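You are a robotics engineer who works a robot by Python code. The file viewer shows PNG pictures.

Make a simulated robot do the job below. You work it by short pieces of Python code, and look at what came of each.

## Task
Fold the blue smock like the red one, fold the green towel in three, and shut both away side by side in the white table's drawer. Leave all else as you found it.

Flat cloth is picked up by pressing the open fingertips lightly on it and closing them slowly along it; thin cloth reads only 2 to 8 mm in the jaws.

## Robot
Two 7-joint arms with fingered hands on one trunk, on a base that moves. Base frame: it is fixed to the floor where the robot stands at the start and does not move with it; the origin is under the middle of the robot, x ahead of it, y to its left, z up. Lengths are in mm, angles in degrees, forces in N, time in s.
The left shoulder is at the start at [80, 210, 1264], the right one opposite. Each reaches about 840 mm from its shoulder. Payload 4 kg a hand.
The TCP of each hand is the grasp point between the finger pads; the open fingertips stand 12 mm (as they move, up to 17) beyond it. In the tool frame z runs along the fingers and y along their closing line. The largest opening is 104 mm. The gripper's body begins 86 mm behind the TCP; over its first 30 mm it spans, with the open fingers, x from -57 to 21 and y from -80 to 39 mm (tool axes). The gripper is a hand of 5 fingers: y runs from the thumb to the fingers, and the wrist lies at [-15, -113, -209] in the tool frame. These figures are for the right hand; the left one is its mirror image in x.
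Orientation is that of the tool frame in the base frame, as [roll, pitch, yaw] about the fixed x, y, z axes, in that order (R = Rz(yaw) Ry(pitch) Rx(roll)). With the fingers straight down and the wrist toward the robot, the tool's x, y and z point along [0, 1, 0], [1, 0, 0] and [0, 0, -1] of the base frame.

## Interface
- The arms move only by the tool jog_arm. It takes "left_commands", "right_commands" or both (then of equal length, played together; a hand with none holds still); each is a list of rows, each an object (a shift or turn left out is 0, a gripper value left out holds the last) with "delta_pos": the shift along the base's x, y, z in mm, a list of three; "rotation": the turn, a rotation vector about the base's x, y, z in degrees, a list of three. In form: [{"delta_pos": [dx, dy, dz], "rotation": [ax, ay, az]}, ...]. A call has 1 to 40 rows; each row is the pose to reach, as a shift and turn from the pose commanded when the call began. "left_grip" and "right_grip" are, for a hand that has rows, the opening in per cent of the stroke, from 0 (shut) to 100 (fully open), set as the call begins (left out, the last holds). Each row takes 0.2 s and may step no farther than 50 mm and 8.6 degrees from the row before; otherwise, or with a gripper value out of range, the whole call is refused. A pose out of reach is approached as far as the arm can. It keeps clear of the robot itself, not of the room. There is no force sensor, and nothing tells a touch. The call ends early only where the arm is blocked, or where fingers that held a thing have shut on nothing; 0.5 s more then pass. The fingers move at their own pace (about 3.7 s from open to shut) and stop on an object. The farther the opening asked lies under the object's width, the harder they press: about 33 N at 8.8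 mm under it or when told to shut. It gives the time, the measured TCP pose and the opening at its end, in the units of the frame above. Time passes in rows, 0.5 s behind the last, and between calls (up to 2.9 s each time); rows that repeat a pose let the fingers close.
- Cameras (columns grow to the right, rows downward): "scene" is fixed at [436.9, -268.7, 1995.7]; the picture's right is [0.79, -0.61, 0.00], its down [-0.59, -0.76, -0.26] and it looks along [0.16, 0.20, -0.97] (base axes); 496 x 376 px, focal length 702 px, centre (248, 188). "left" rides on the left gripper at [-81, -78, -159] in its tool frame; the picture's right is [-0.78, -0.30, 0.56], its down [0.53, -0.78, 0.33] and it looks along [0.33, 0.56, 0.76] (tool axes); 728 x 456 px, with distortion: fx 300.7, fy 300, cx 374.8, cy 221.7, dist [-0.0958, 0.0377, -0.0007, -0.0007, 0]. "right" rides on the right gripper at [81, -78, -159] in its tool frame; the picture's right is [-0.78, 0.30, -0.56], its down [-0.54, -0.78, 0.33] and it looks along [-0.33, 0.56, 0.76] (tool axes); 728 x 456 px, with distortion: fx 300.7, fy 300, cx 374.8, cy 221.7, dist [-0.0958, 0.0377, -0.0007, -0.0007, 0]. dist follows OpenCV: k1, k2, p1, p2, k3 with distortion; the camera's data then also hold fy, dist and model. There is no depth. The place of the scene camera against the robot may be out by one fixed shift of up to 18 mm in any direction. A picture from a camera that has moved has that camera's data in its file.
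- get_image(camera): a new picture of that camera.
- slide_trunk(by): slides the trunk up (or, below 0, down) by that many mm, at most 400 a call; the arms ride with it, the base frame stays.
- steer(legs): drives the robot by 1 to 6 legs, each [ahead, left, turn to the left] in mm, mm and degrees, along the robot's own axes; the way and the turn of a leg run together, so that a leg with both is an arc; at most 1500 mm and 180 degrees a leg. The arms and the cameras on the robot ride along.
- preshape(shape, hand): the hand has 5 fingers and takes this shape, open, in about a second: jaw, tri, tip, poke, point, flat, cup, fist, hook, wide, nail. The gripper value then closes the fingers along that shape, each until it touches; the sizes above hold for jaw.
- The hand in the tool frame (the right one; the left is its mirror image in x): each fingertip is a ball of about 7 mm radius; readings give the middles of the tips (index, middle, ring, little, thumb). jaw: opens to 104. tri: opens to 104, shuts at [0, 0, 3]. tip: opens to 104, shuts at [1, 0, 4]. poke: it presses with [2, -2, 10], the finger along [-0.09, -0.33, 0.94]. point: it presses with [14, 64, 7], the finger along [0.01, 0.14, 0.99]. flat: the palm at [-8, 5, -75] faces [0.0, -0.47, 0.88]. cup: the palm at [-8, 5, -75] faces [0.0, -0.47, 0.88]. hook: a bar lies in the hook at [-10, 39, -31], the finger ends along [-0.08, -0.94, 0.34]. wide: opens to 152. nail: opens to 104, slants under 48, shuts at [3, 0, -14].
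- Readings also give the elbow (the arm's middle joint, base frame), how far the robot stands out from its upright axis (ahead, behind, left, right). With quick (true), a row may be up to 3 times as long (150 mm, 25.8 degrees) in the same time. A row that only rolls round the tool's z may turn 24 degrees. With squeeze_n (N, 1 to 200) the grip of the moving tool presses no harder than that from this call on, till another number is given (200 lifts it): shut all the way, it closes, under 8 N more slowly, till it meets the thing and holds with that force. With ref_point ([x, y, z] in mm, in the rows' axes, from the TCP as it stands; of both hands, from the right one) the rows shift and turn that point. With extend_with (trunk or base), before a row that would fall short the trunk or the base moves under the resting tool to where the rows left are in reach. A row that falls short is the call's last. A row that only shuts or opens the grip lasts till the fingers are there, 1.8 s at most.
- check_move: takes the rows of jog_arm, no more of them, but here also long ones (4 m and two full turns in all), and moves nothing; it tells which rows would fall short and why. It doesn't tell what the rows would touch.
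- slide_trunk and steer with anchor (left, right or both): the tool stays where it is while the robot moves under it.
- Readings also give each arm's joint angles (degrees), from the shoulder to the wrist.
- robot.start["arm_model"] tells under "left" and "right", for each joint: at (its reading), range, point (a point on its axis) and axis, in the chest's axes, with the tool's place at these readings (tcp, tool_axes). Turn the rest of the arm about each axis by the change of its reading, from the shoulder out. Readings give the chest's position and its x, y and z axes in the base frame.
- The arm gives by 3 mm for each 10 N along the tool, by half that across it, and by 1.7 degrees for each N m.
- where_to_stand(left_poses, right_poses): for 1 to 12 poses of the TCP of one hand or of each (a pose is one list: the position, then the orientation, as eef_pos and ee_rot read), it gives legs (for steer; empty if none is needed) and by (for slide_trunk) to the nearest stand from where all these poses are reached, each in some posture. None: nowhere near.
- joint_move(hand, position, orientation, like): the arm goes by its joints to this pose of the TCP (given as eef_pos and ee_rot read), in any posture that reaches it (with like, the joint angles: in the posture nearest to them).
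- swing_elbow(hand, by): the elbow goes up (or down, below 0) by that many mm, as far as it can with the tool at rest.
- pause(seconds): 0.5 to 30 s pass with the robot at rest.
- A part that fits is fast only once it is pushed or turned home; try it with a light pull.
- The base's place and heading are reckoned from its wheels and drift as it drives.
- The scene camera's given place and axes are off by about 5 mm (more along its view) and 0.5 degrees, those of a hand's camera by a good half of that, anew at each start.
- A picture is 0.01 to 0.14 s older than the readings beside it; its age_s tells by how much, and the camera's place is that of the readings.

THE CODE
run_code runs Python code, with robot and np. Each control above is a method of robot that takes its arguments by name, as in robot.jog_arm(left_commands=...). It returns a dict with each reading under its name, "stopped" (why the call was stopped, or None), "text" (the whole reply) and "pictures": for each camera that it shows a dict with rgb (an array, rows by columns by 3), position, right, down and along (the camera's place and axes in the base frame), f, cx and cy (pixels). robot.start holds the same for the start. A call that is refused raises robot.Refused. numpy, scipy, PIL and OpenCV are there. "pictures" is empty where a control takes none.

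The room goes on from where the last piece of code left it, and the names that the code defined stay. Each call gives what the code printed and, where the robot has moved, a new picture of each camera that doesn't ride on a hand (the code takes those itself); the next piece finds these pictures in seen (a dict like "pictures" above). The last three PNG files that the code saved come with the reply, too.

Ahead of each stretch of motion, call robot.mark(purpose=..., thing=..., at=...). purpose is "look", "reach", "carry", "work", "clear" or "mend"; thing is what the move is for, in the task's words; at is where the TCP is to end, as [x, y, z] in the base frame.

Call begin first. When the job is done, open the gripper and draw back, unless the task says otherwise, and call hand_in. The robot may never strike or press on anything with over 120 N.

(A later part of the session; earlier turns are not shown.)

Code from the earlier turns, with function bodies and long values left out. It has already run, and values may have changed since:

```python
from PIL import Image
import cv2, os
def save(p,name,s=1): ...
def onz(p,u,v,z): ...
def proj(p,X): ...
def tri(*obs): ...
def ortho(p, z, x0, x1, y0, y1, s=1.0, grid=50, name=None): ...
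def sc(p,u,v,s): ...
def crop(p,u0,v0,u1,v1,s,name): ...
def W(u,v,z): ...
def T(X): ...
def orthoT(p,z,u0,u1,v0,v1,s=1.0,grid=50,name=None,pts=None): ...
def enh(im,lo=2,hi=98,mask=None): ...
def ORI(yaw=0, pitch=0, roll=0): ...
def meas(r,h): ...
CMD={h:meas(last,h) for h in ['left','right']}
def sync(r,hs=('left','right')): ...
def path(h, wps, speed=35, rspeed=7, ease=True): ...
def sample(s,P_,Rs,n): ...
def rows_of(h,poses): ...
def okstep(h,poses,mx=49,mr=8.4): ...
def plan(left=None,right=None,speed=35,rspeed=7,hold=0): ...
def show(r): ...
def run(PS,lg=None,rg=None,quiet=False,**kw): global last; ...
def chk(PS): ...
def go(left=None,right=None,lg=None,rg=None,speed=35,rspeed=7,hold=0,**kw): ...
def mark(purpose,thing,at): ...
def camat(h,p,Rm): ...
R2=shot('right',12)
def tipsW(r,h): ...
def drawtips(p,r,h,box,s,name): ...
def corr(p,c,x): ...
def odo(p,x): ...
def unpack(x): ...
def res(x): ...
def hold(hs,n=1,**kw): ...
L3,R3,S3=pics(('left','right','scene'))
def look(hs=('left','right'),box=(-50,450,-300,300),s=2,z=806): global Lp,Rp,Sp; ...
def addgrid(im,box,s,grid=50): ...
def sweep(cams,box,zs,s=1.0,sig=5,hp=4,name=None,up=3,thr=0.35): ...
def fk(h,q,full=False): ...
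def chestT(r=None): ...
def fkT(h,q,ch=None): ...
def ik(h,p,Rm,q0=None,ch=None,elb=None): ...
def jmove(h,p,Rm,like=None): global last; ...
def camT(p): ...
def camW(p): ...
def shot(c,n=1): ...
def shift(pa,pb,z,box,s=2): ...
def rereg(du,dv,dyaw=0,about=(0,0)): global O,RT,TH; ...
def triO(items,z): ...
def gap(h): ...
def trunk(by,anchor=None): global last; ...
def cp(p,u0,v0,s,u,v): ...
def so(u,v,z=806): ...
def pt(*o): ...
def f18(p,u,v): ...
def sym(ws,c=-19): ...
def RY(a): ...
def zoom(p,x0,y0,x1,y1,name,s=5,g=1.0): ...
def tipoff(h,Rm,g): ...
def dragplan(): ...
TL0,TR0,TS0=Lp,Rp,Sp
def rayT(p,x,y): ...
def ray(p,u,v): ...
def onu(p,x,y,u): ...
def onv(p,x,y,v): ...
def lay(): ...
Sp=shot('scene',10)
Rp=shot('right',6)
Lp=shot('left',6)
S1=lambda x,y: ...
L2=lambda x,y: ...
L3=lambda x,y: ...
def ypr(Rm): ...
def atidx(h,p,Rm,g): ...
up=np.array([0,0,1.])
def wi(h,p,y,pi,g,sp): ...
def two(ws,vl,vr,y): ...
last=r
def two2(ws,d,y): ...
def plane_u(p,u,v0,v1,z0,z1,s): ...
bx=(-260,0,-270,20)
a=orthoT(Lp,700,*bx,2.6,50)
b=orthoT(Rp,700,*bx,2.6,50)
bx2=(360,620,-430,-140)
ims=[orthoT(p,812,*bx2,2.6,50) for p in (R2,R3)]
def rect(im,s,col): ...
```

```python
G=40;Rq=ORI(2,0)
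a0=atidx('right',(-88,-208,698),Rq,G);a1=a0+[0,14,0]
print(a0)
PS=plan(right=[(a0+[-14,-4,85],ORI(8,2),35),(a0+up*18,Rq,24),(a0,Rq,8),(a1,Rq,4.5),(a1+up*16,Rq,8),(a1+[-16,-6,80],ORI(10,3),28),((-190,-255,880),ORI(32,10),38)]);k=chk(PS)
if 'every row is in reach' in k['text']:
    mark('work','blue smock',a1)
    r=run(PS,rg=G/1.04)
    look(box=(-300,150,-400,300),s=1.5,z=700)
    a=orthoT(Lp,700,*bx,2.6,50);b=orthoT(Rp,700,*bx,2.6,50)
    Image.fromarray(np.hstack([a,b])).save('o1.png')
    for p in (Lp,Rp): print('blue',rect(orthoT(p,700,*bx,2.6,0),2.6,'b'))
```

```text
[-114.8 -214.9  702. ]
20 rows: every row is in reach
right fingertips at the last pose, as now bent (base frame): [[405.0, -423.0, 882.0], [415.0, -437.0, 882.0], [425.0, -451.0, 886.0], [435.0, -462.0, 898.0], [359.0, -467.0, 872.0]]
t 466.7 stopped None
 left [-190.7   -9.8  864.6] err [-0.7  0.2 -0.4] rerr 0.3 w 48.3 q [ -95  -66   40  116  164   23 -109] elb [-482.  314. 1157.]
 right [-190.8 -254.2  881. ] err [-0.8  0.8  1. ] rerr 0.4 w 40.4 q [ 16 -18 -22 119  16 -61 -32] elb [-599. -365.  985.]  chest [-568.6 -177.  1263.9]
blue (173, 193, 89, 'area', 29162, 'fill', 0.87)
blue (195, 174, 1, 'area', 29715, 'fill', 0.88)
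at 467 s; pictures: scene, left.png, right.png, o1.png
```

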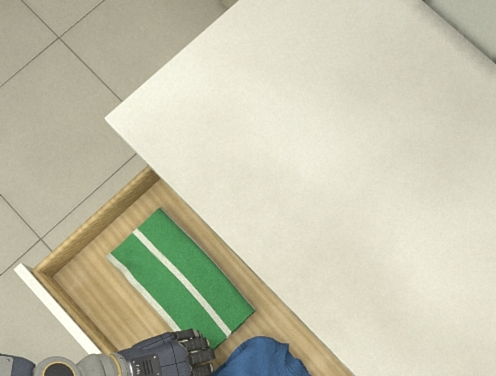

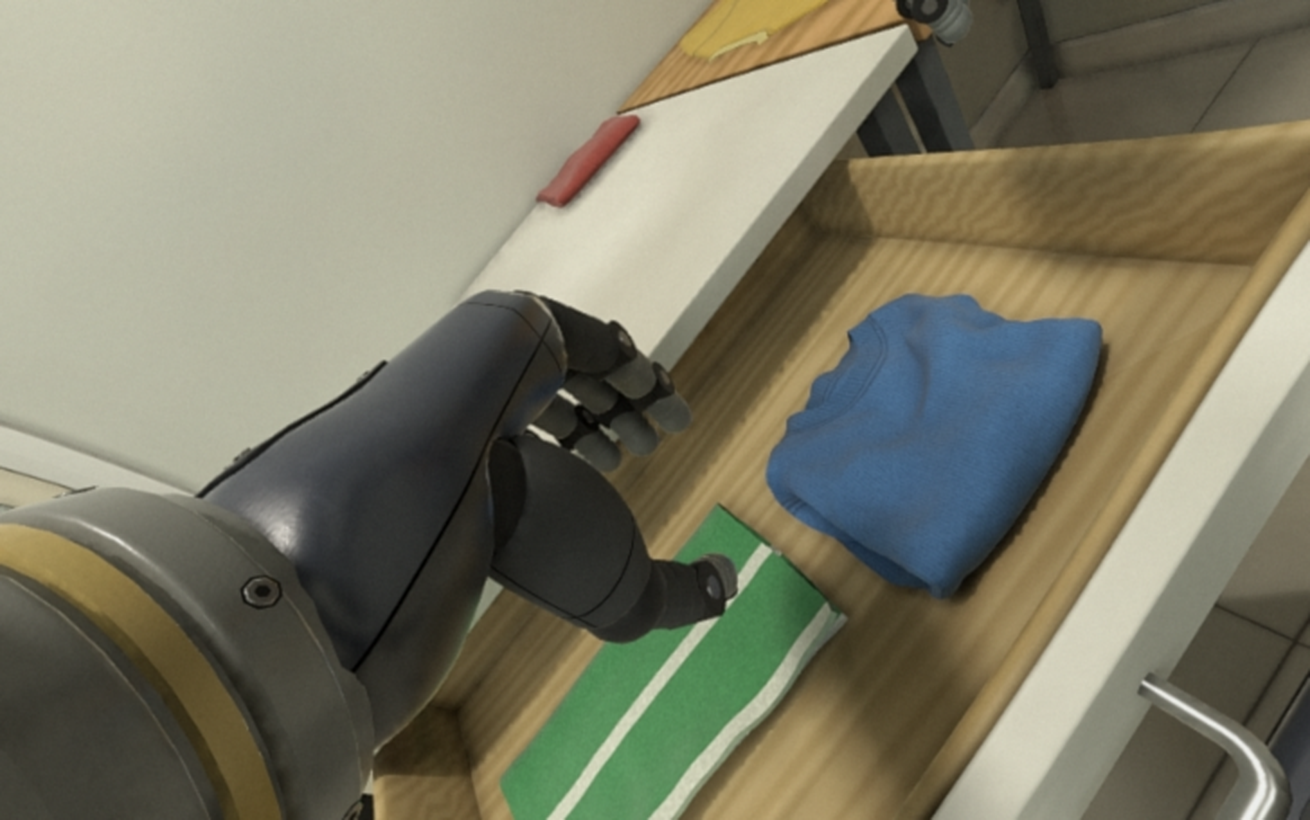

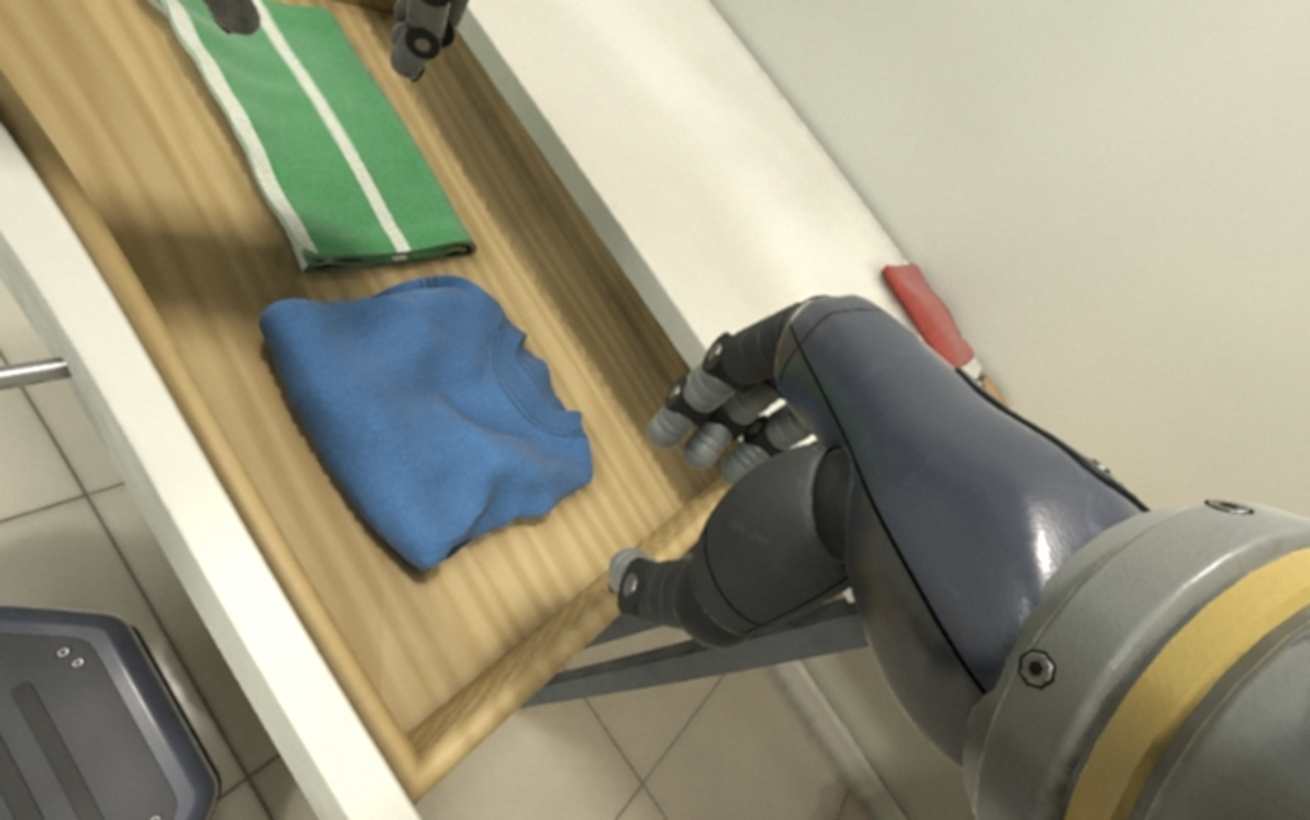

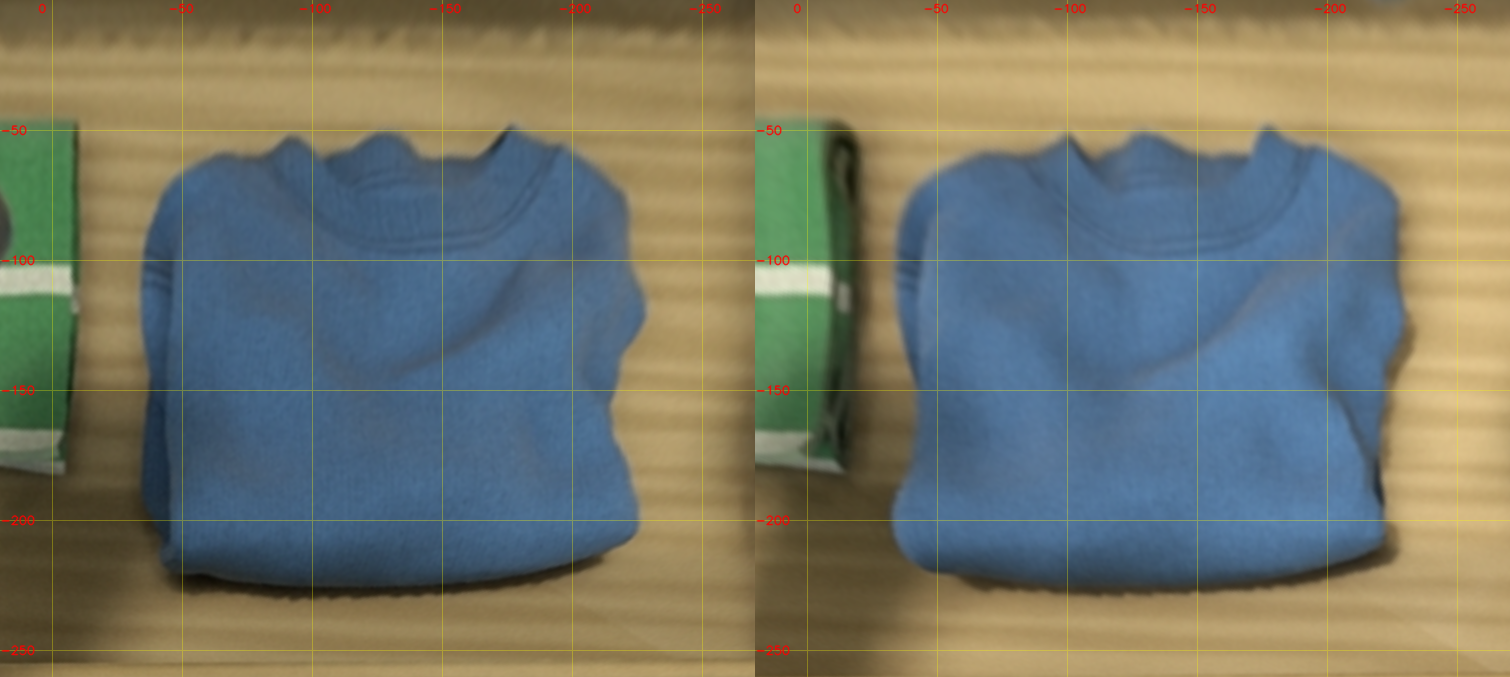

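```python
LP=ORI(-6,66)
PS=plan(left=[((-250,60,875),ORI(-20,36)),((-335,110,850),ORI(-8,58)),((-345,114,828),LP)],
        right=[((-215,-300,915),ORI(28,14)),((-250,-370,970),ORI(20,22)),((-260,-390,985),ORI(18,25))],speed=38);k=chk(PS)
for q0 in ([0,-30,0,100,0,20,0],[60,-30,-20,90,-40,60,30],last['left_joint angles']):
    q,e,el=ik('left',np.array((-345,114,828.)),LP,q0);print(q.round(),round(e,2),el.round())
```

```text
8 rows: every row is in reach
left fingertips at the last pose, as now bent (base frame): [[207.0, -103.0, 855.0], [206.0, -86.0, 855.0], [203.0, -69.0, 857.0], [193.0, -54.0, 864.0], [180.0, -97.0, 798.0]]
right fingertips at the last pose, as now bent (base frame): [[350.0, -573.0, 993.0], [357.0, -589.0, 993.0], [363.0, -605.0, 998.0], [366.0, -620.0, 1009.0], [306.0, -599.0, 971.0]]
[  7. -39.  30.  67. -29.  86.  32.] 0.0 [-692.   -1. 1041.]
[  7. -39.  30.  67. -29.  86.  32.] 0.0 [-692.   -1. 1041.]
[  35.  -29.   34.   67.  122.  -98. -134.] 0.01 [-615.  -68. 1009.]
at 467 s; pictures: scene
```

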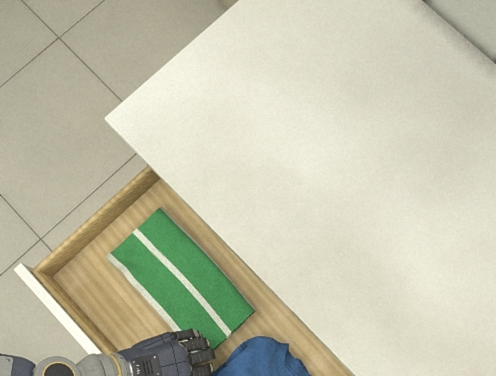

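```python
hp_=pt(f18(Lp,1146,685),f18(Rp,68,371))
print('left post at about',hp_[1]+128)
if hp_[1]+128+5<88:
    mark('reach','drawer',(-345,114,706))
    r=run(PS,lg=0)
    if not r['stopped']:
        r=trunk(-122)
        PSp=plan(left=[((-318,114,705),LP,16),((-290,114,705),LP,10),((-30,114,705),LP,26),((8,114,705),LP,12),((19,114,705),LP,5)]);k=chk(PSp)
        look(box=(-400,150,-400,350),s=1.4,z=775)
```

```text
[-301.2  -58.3  708.3] [0.2, 0.2]
left post at about 69.73224305230036
t 469.7 stopped None
 left [-346.2  114.5  828.3] err [-1.2  0.5  0.3] rerr 0.1 w 0.0 q [  16  -36   32   67  140  -90 -142] elb [-669.  -30. 1030.]
 right [-260.7 -388.8  985.2] err [-0.7  1.2  0.2] rerr 0.2 w 40.4 q [ 16 -42  22 141  64 -60 -57] elb [-694. -323. 1054.]  chest [-570.4 -178.  1264.3]
t 471.8 stopped None
 left [-345.7  115.2  706.7] err [-0.7  1.2  0.7] rerr 0.1 w 0.0 q [  16  -36   33   67  140  -89 -142] elb [-669.  -31.  907.]
 right [-260.6 -388.9  864.2] err [-0.6  1.1  1.2] rerr 0.1 w 40.4 q [ 16 -42  22 141  64 -60 -57] elb [-693. -324.  931.]  chest [-570.6 -178.1 1141.5]
20 rows: every row is in reach
left fingertips at the last pose, as now bent (base frame): [[558.0, -65.0, 708.0], [557.0, -48.0, 706.0], [554.0, -31.0, 708.0], [544.0, -16.0, 716.0], [552.0, -59.0, 700.0]]
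at 472 s; pictures: scene, left.png, right.png, o1.png
```

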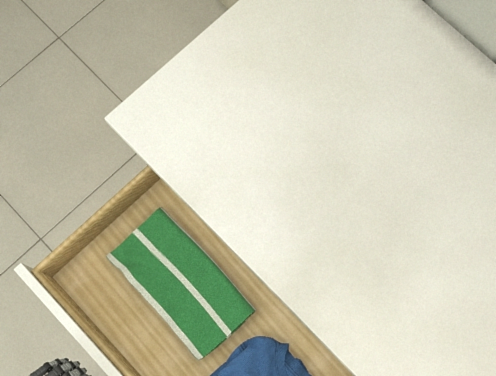

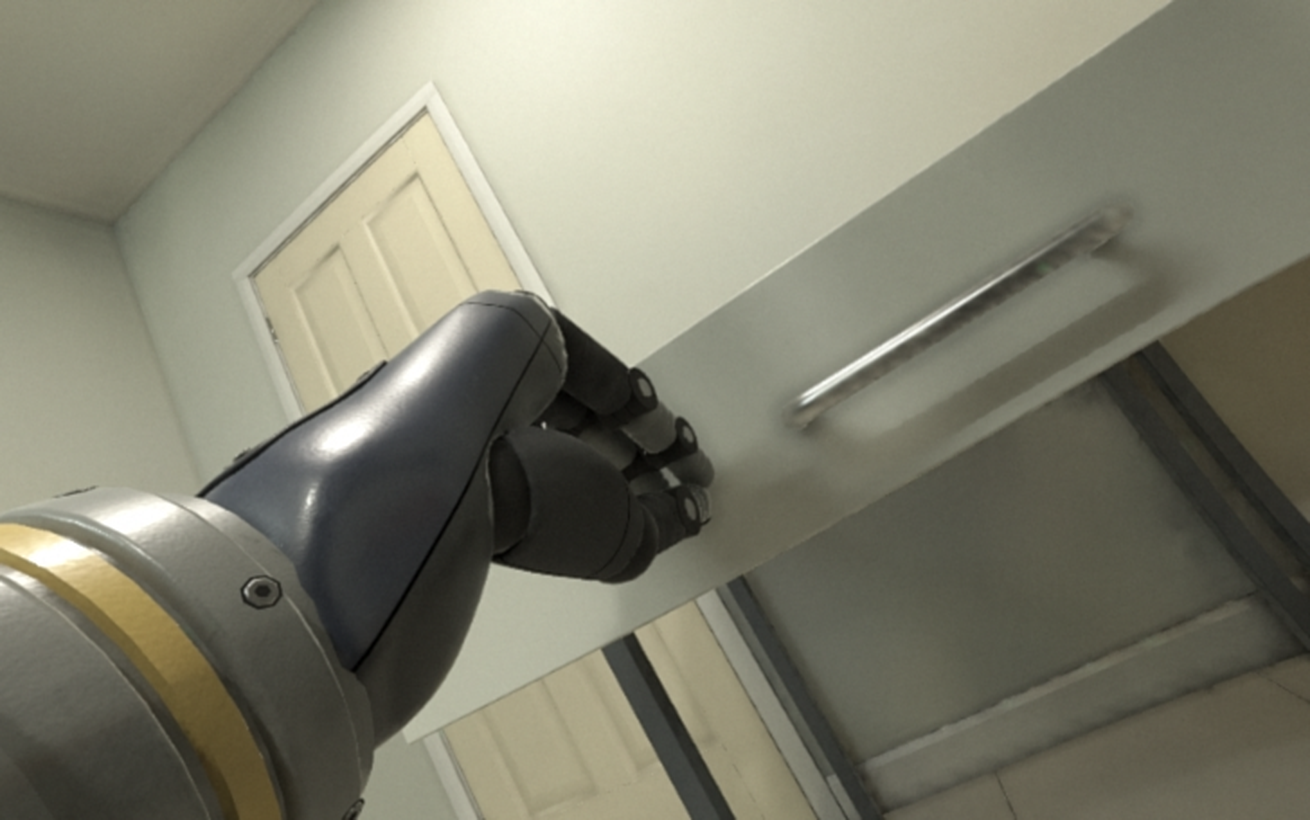

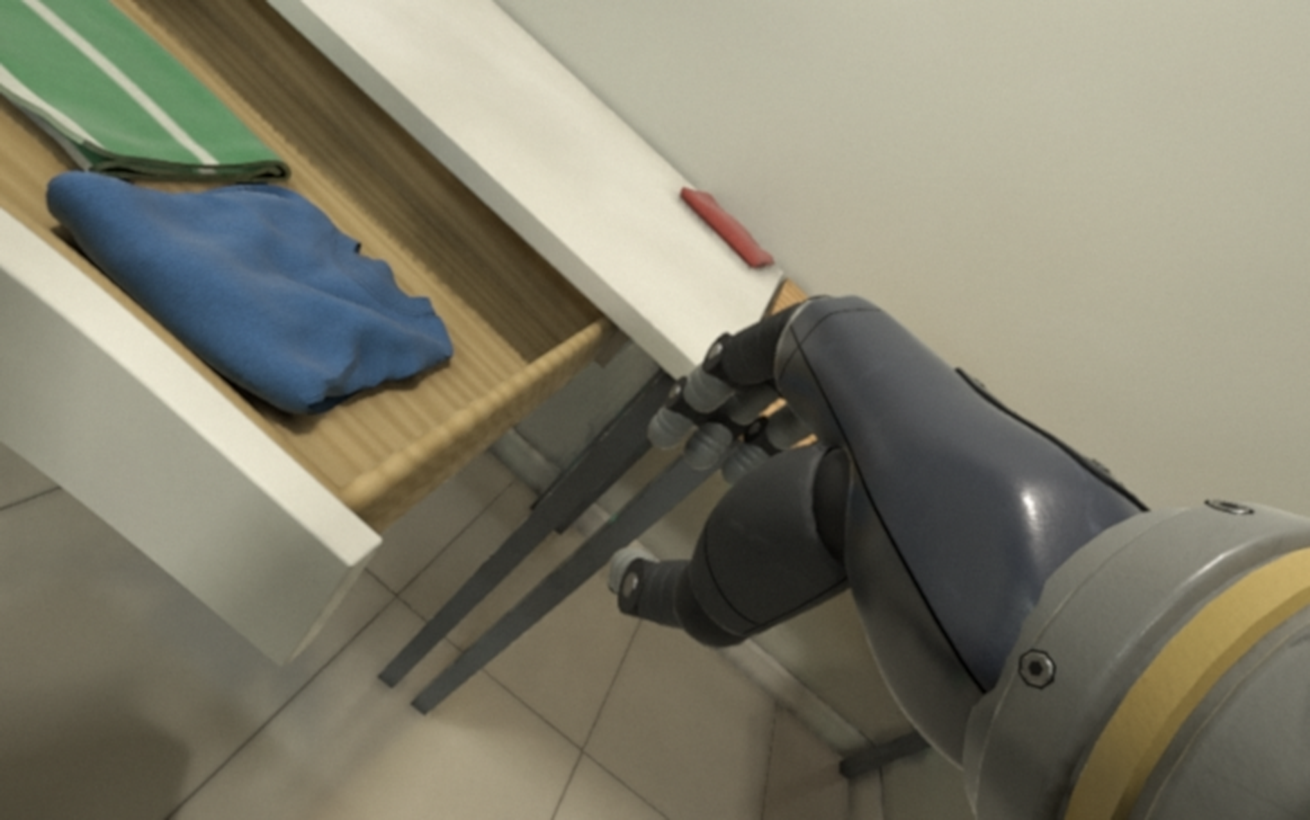

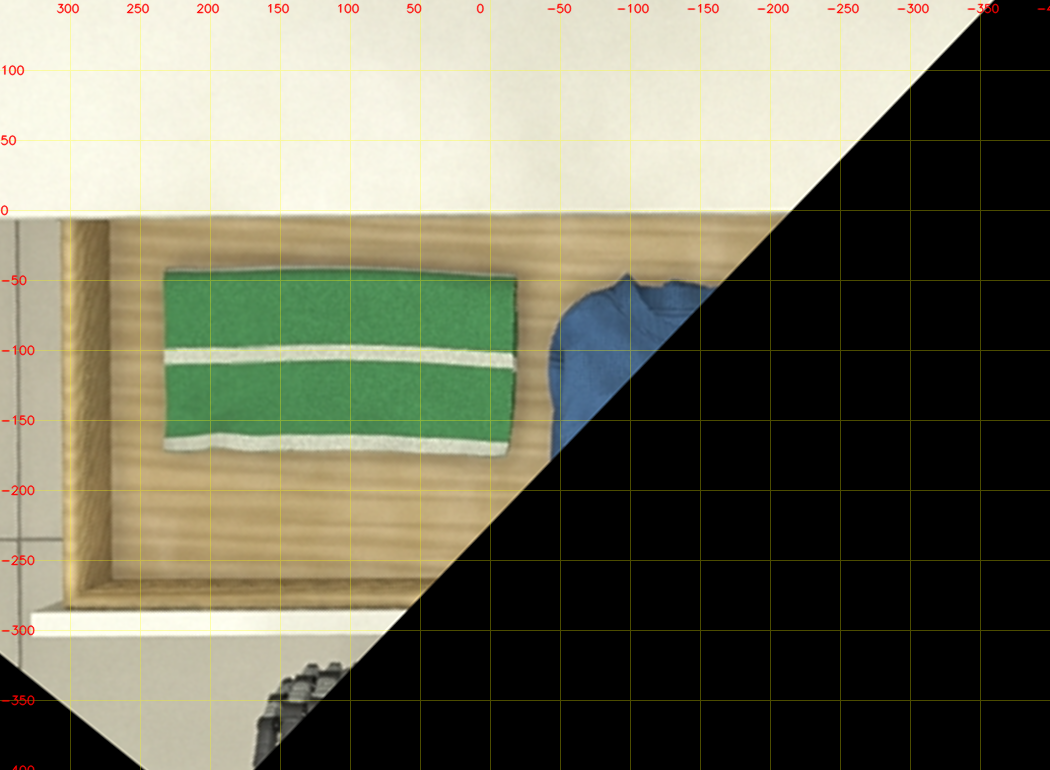

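```python
PSp=plan(left=[((-320,114,705),LP,14),((-295,114,705),LP,10),((-250,114,705),LP,18),((-50,114,705),LP,25),((-10,114,705),LP,14),((10,114,705),LP,8),((18,114,705),LP,4)])
mark('work','drawer',(18,114,705))
r=run(PSp)
look(box=(-100,100,-150,200),s=3,z=711)
a=orthoT(TS0,711,-60,40,-150,200,3,50);b=orthoT(Sp,711,-60,40,-150,200,3,50)
Image.fromarray(np.vstack([a,b])).save('o1.png')
```

```text
t 476.6 stopped None
 left [ 17.9 114.9 705.1] err [-0.1  0.9  0.1] rerr 0.2 w 0.0 q [  14   12   14   43  138  -57 -148] elb [-446.   39.  844.]
 right [-259.7 -389.2  862.8] err [ 0.3  0.8 -0.2] rerr 0.1 w 40.4 q [ 16 -42  22 141  64 -60 -57] elb [-693. -324.  930.]  chest [-569.5 -177.7 1141.4]
at 477 s; pictures: scene, left.png, right.png, o1.png
```

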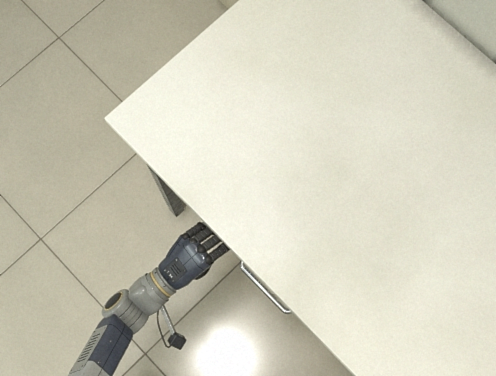

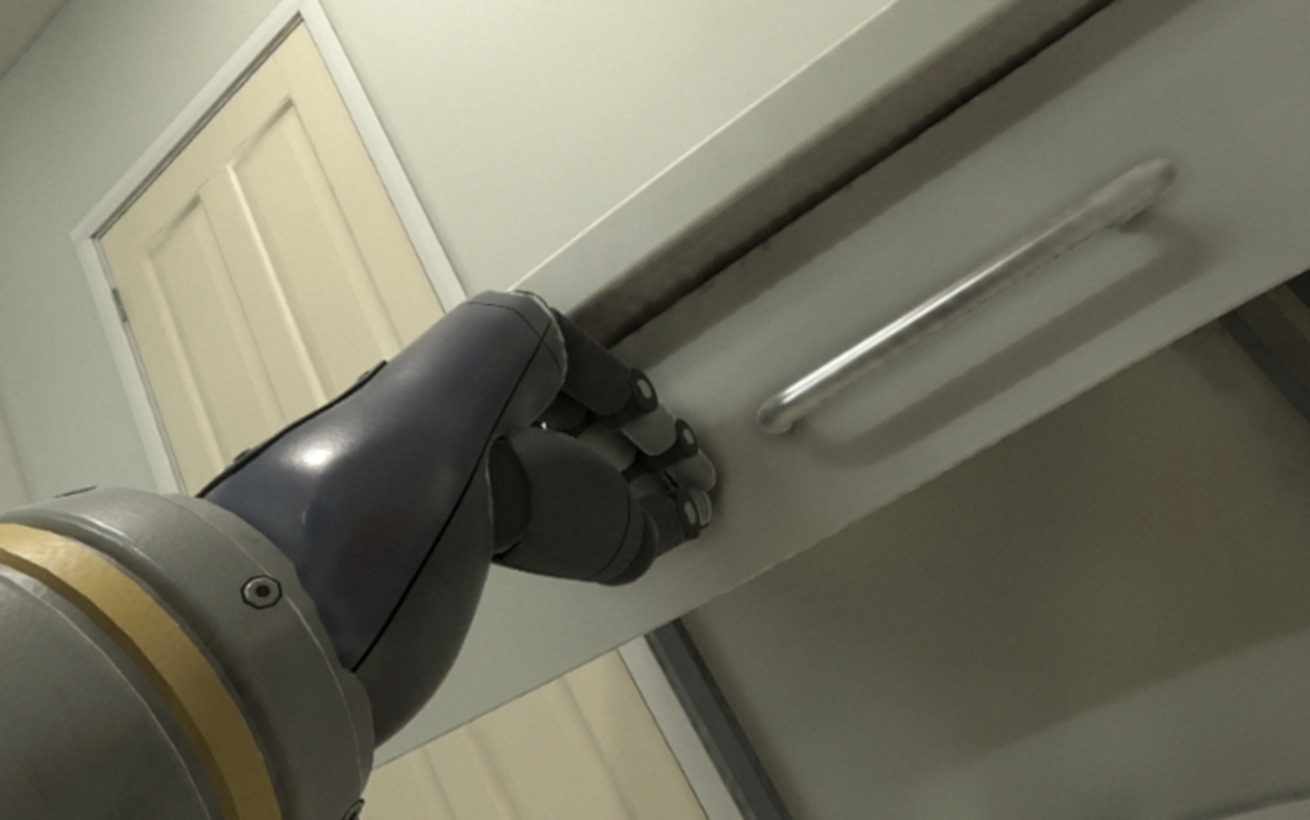

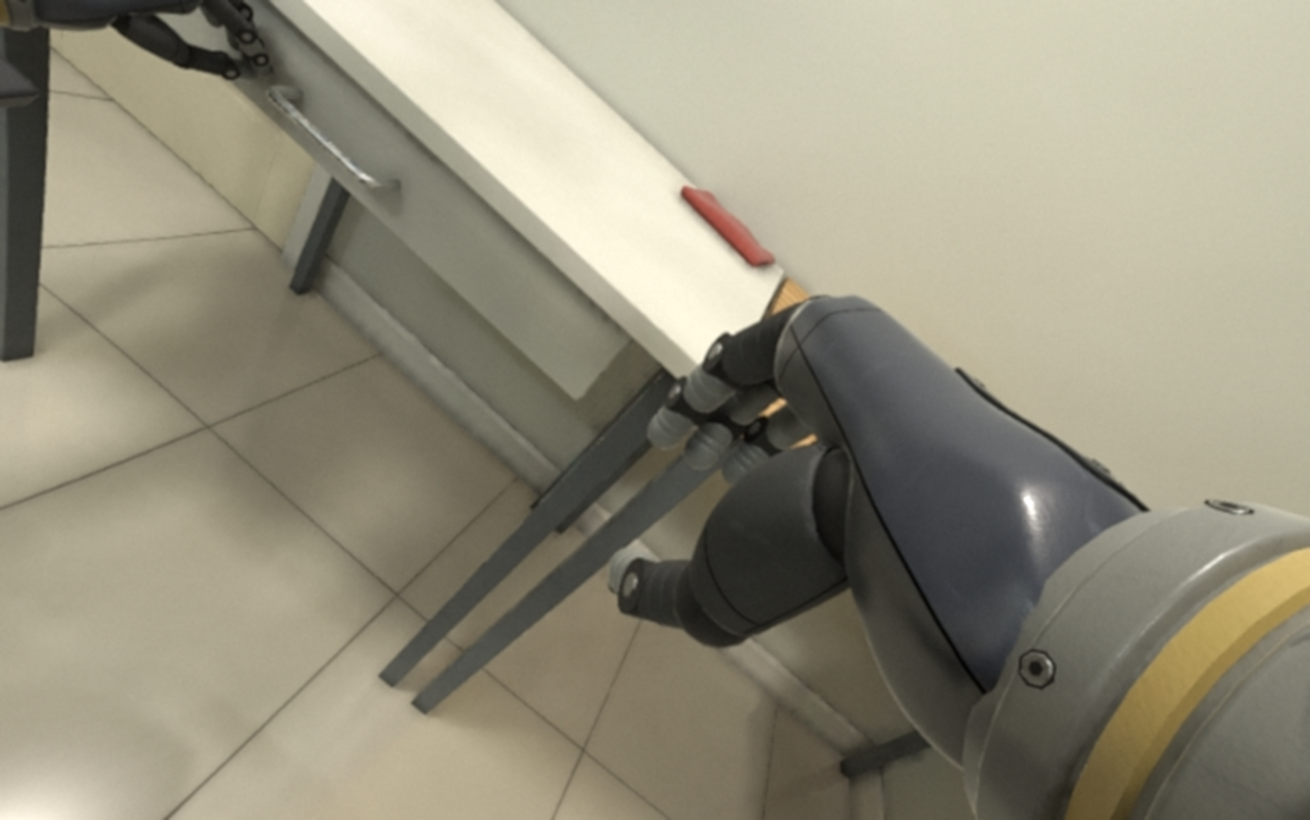

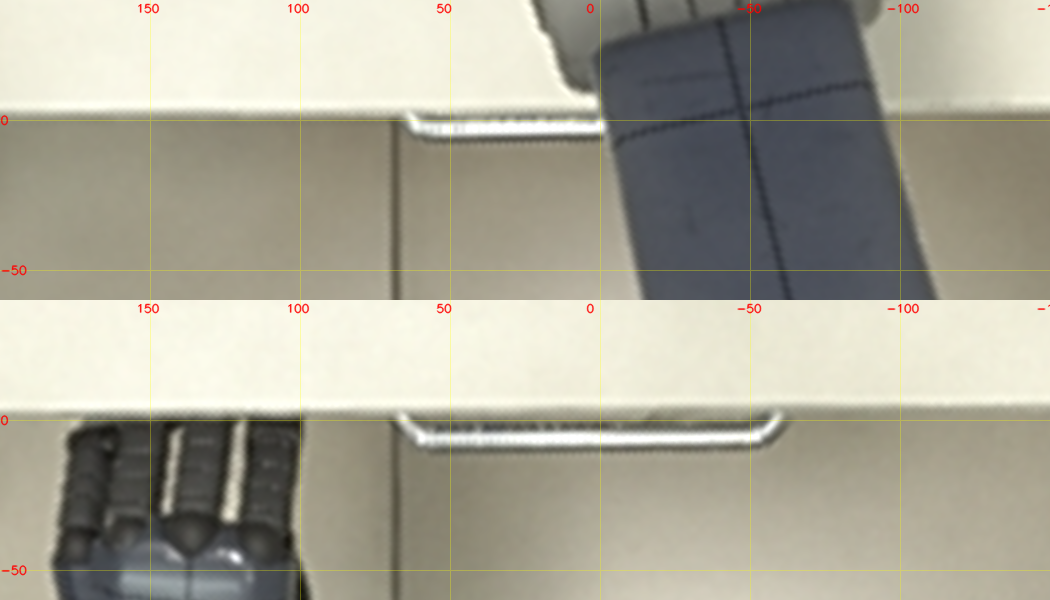

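```python
mark('work','drawer',(24,114,705))
r=go(left=[((24,114,705),LP,3)])
Sp=shot('scene',4)
a=orthoT(TS0,711,-60,40,-150,200,3,50);b=orthoT(Sp,711,-60,40,-150,200,3,50)
Image.fromarray(np.vstack([a,b])).save('o1.png')
```

```text
t 477.5 stopped None
 left [ 21.9 115.  705.3] err [-2.1  1.   0.3] rerr 0.2 w 0.0 q [  14   14   15   41  138  -57 -149] elb [-441.   41.  845.]
 right [-260.3 -389.4  862.9] err [-0.3  0.6 -0.1] rerr 0.1 w 40.4 q [ 16 -42  22 141  64 -60 -57] elb [-693. -324.  931.]  chest [-570.4 -177.9 1141.4]
at 477 s; pictures: scene, o1.png
```

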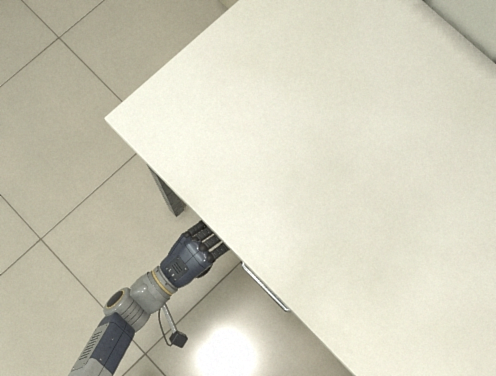

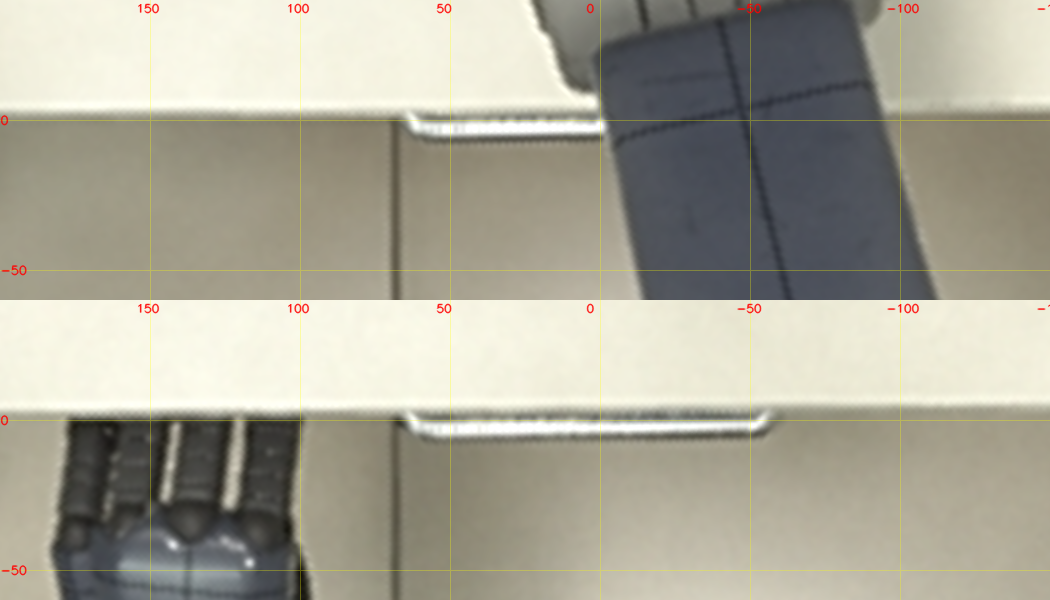

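```python
PS=plan(left=[((-20,114,707),LP,22),((-120,114,745),ORI(-8,56),32),((-220,105,840),ORI(-14,36),34)])
n_=len(PS['left']);PS['right']=[CMD['right']]*n_
k=chk(PS)
if 'every row is in reach' in k['text']:
    mark('clear','drawer',(-220,105,840))
    r=run(PS,lg=70,rg=70)
    look(box=(-100,100,-150,200),s=3,z=711)
    a=orthoT(TS0,711,-60,40,-150,200,3,50);b=orthoT(Sp,711,-60,40,-150,200,3,50)
    Image.fromarray(np.vstack([a,b])).save('o1.png')
```

```text
10 rows: every row is in reach
left fingertips at the last pose, as now bent (base frame): [[319.0, -100.0, 840.0], [320.0, -83.0, 839.0], [322.0, -66.0, 841.0], [319.0, -50.0, 854.0], [312.0, -92.0, 835.0]]
right fingertips at the last pose, as now bent (base frame): [[350.0, -573.0, 871.0], [357.0, -589.0, 871.0], [363.0, -605.0, 876.0], [366.0, -620.0, 887.0], [306.0, -599.0, 849.0]]
t 480.1 stopped None
 left [-220.5  106.   839.6] err [-0.5  1.  -0.4] rerr 0.3 w 72.1 q [  0 -36  38 123  87 -49 -71] elb [-683.   17.  910.]
 right [-260.2 -389.1  863.3] err [-0.2  0.9  0.3] rerr 0.1 w 72.1 q [ 16 -42  22 141  64 -60 -57] elb [-693. -324.  931.]  chest [-570.1 -177.8 1141.6]
at 480 s; pictures: scene, left.png, right.png, o1.png
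```

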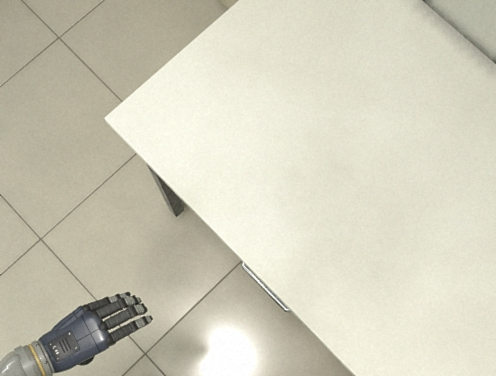

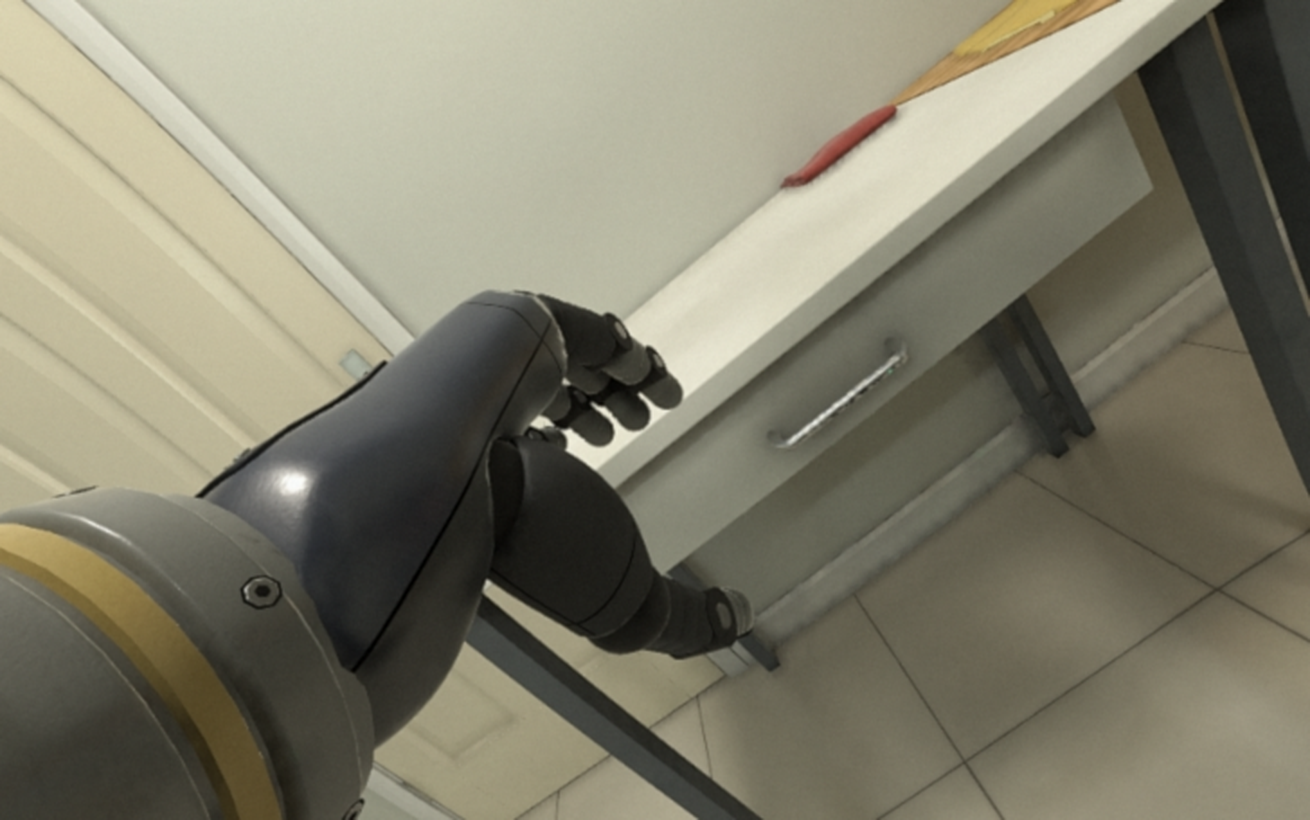

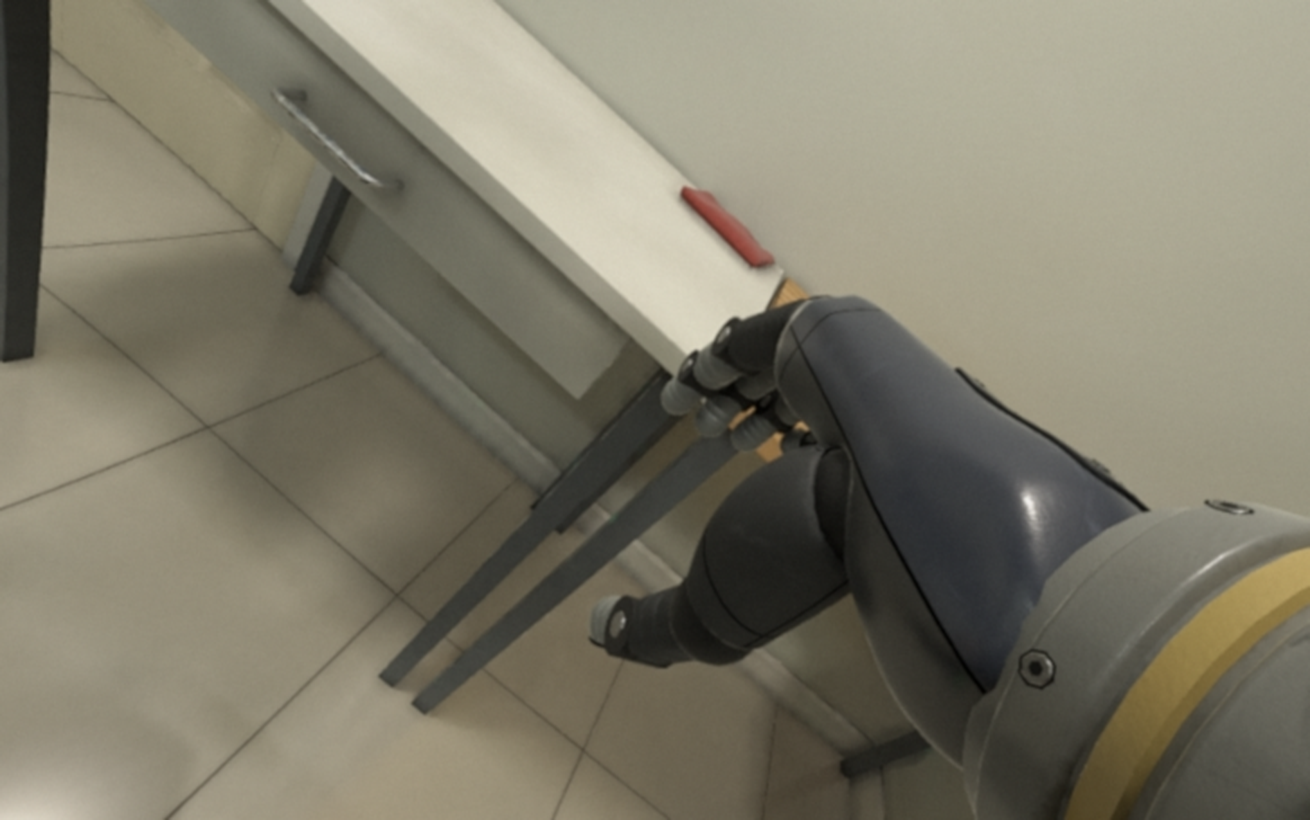

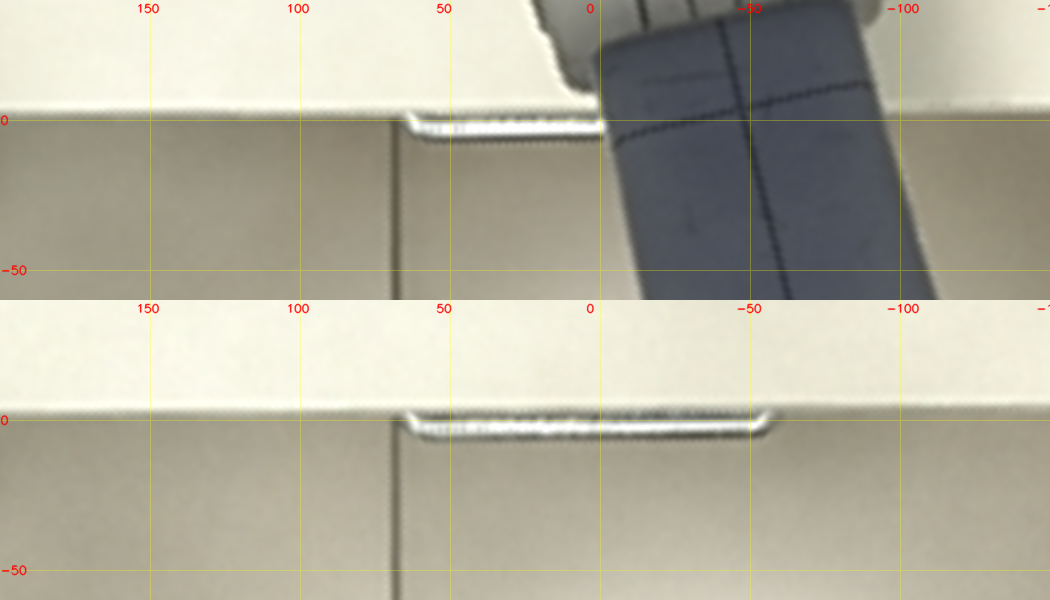

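Request:
hand_in()

```text
Handed in.
```

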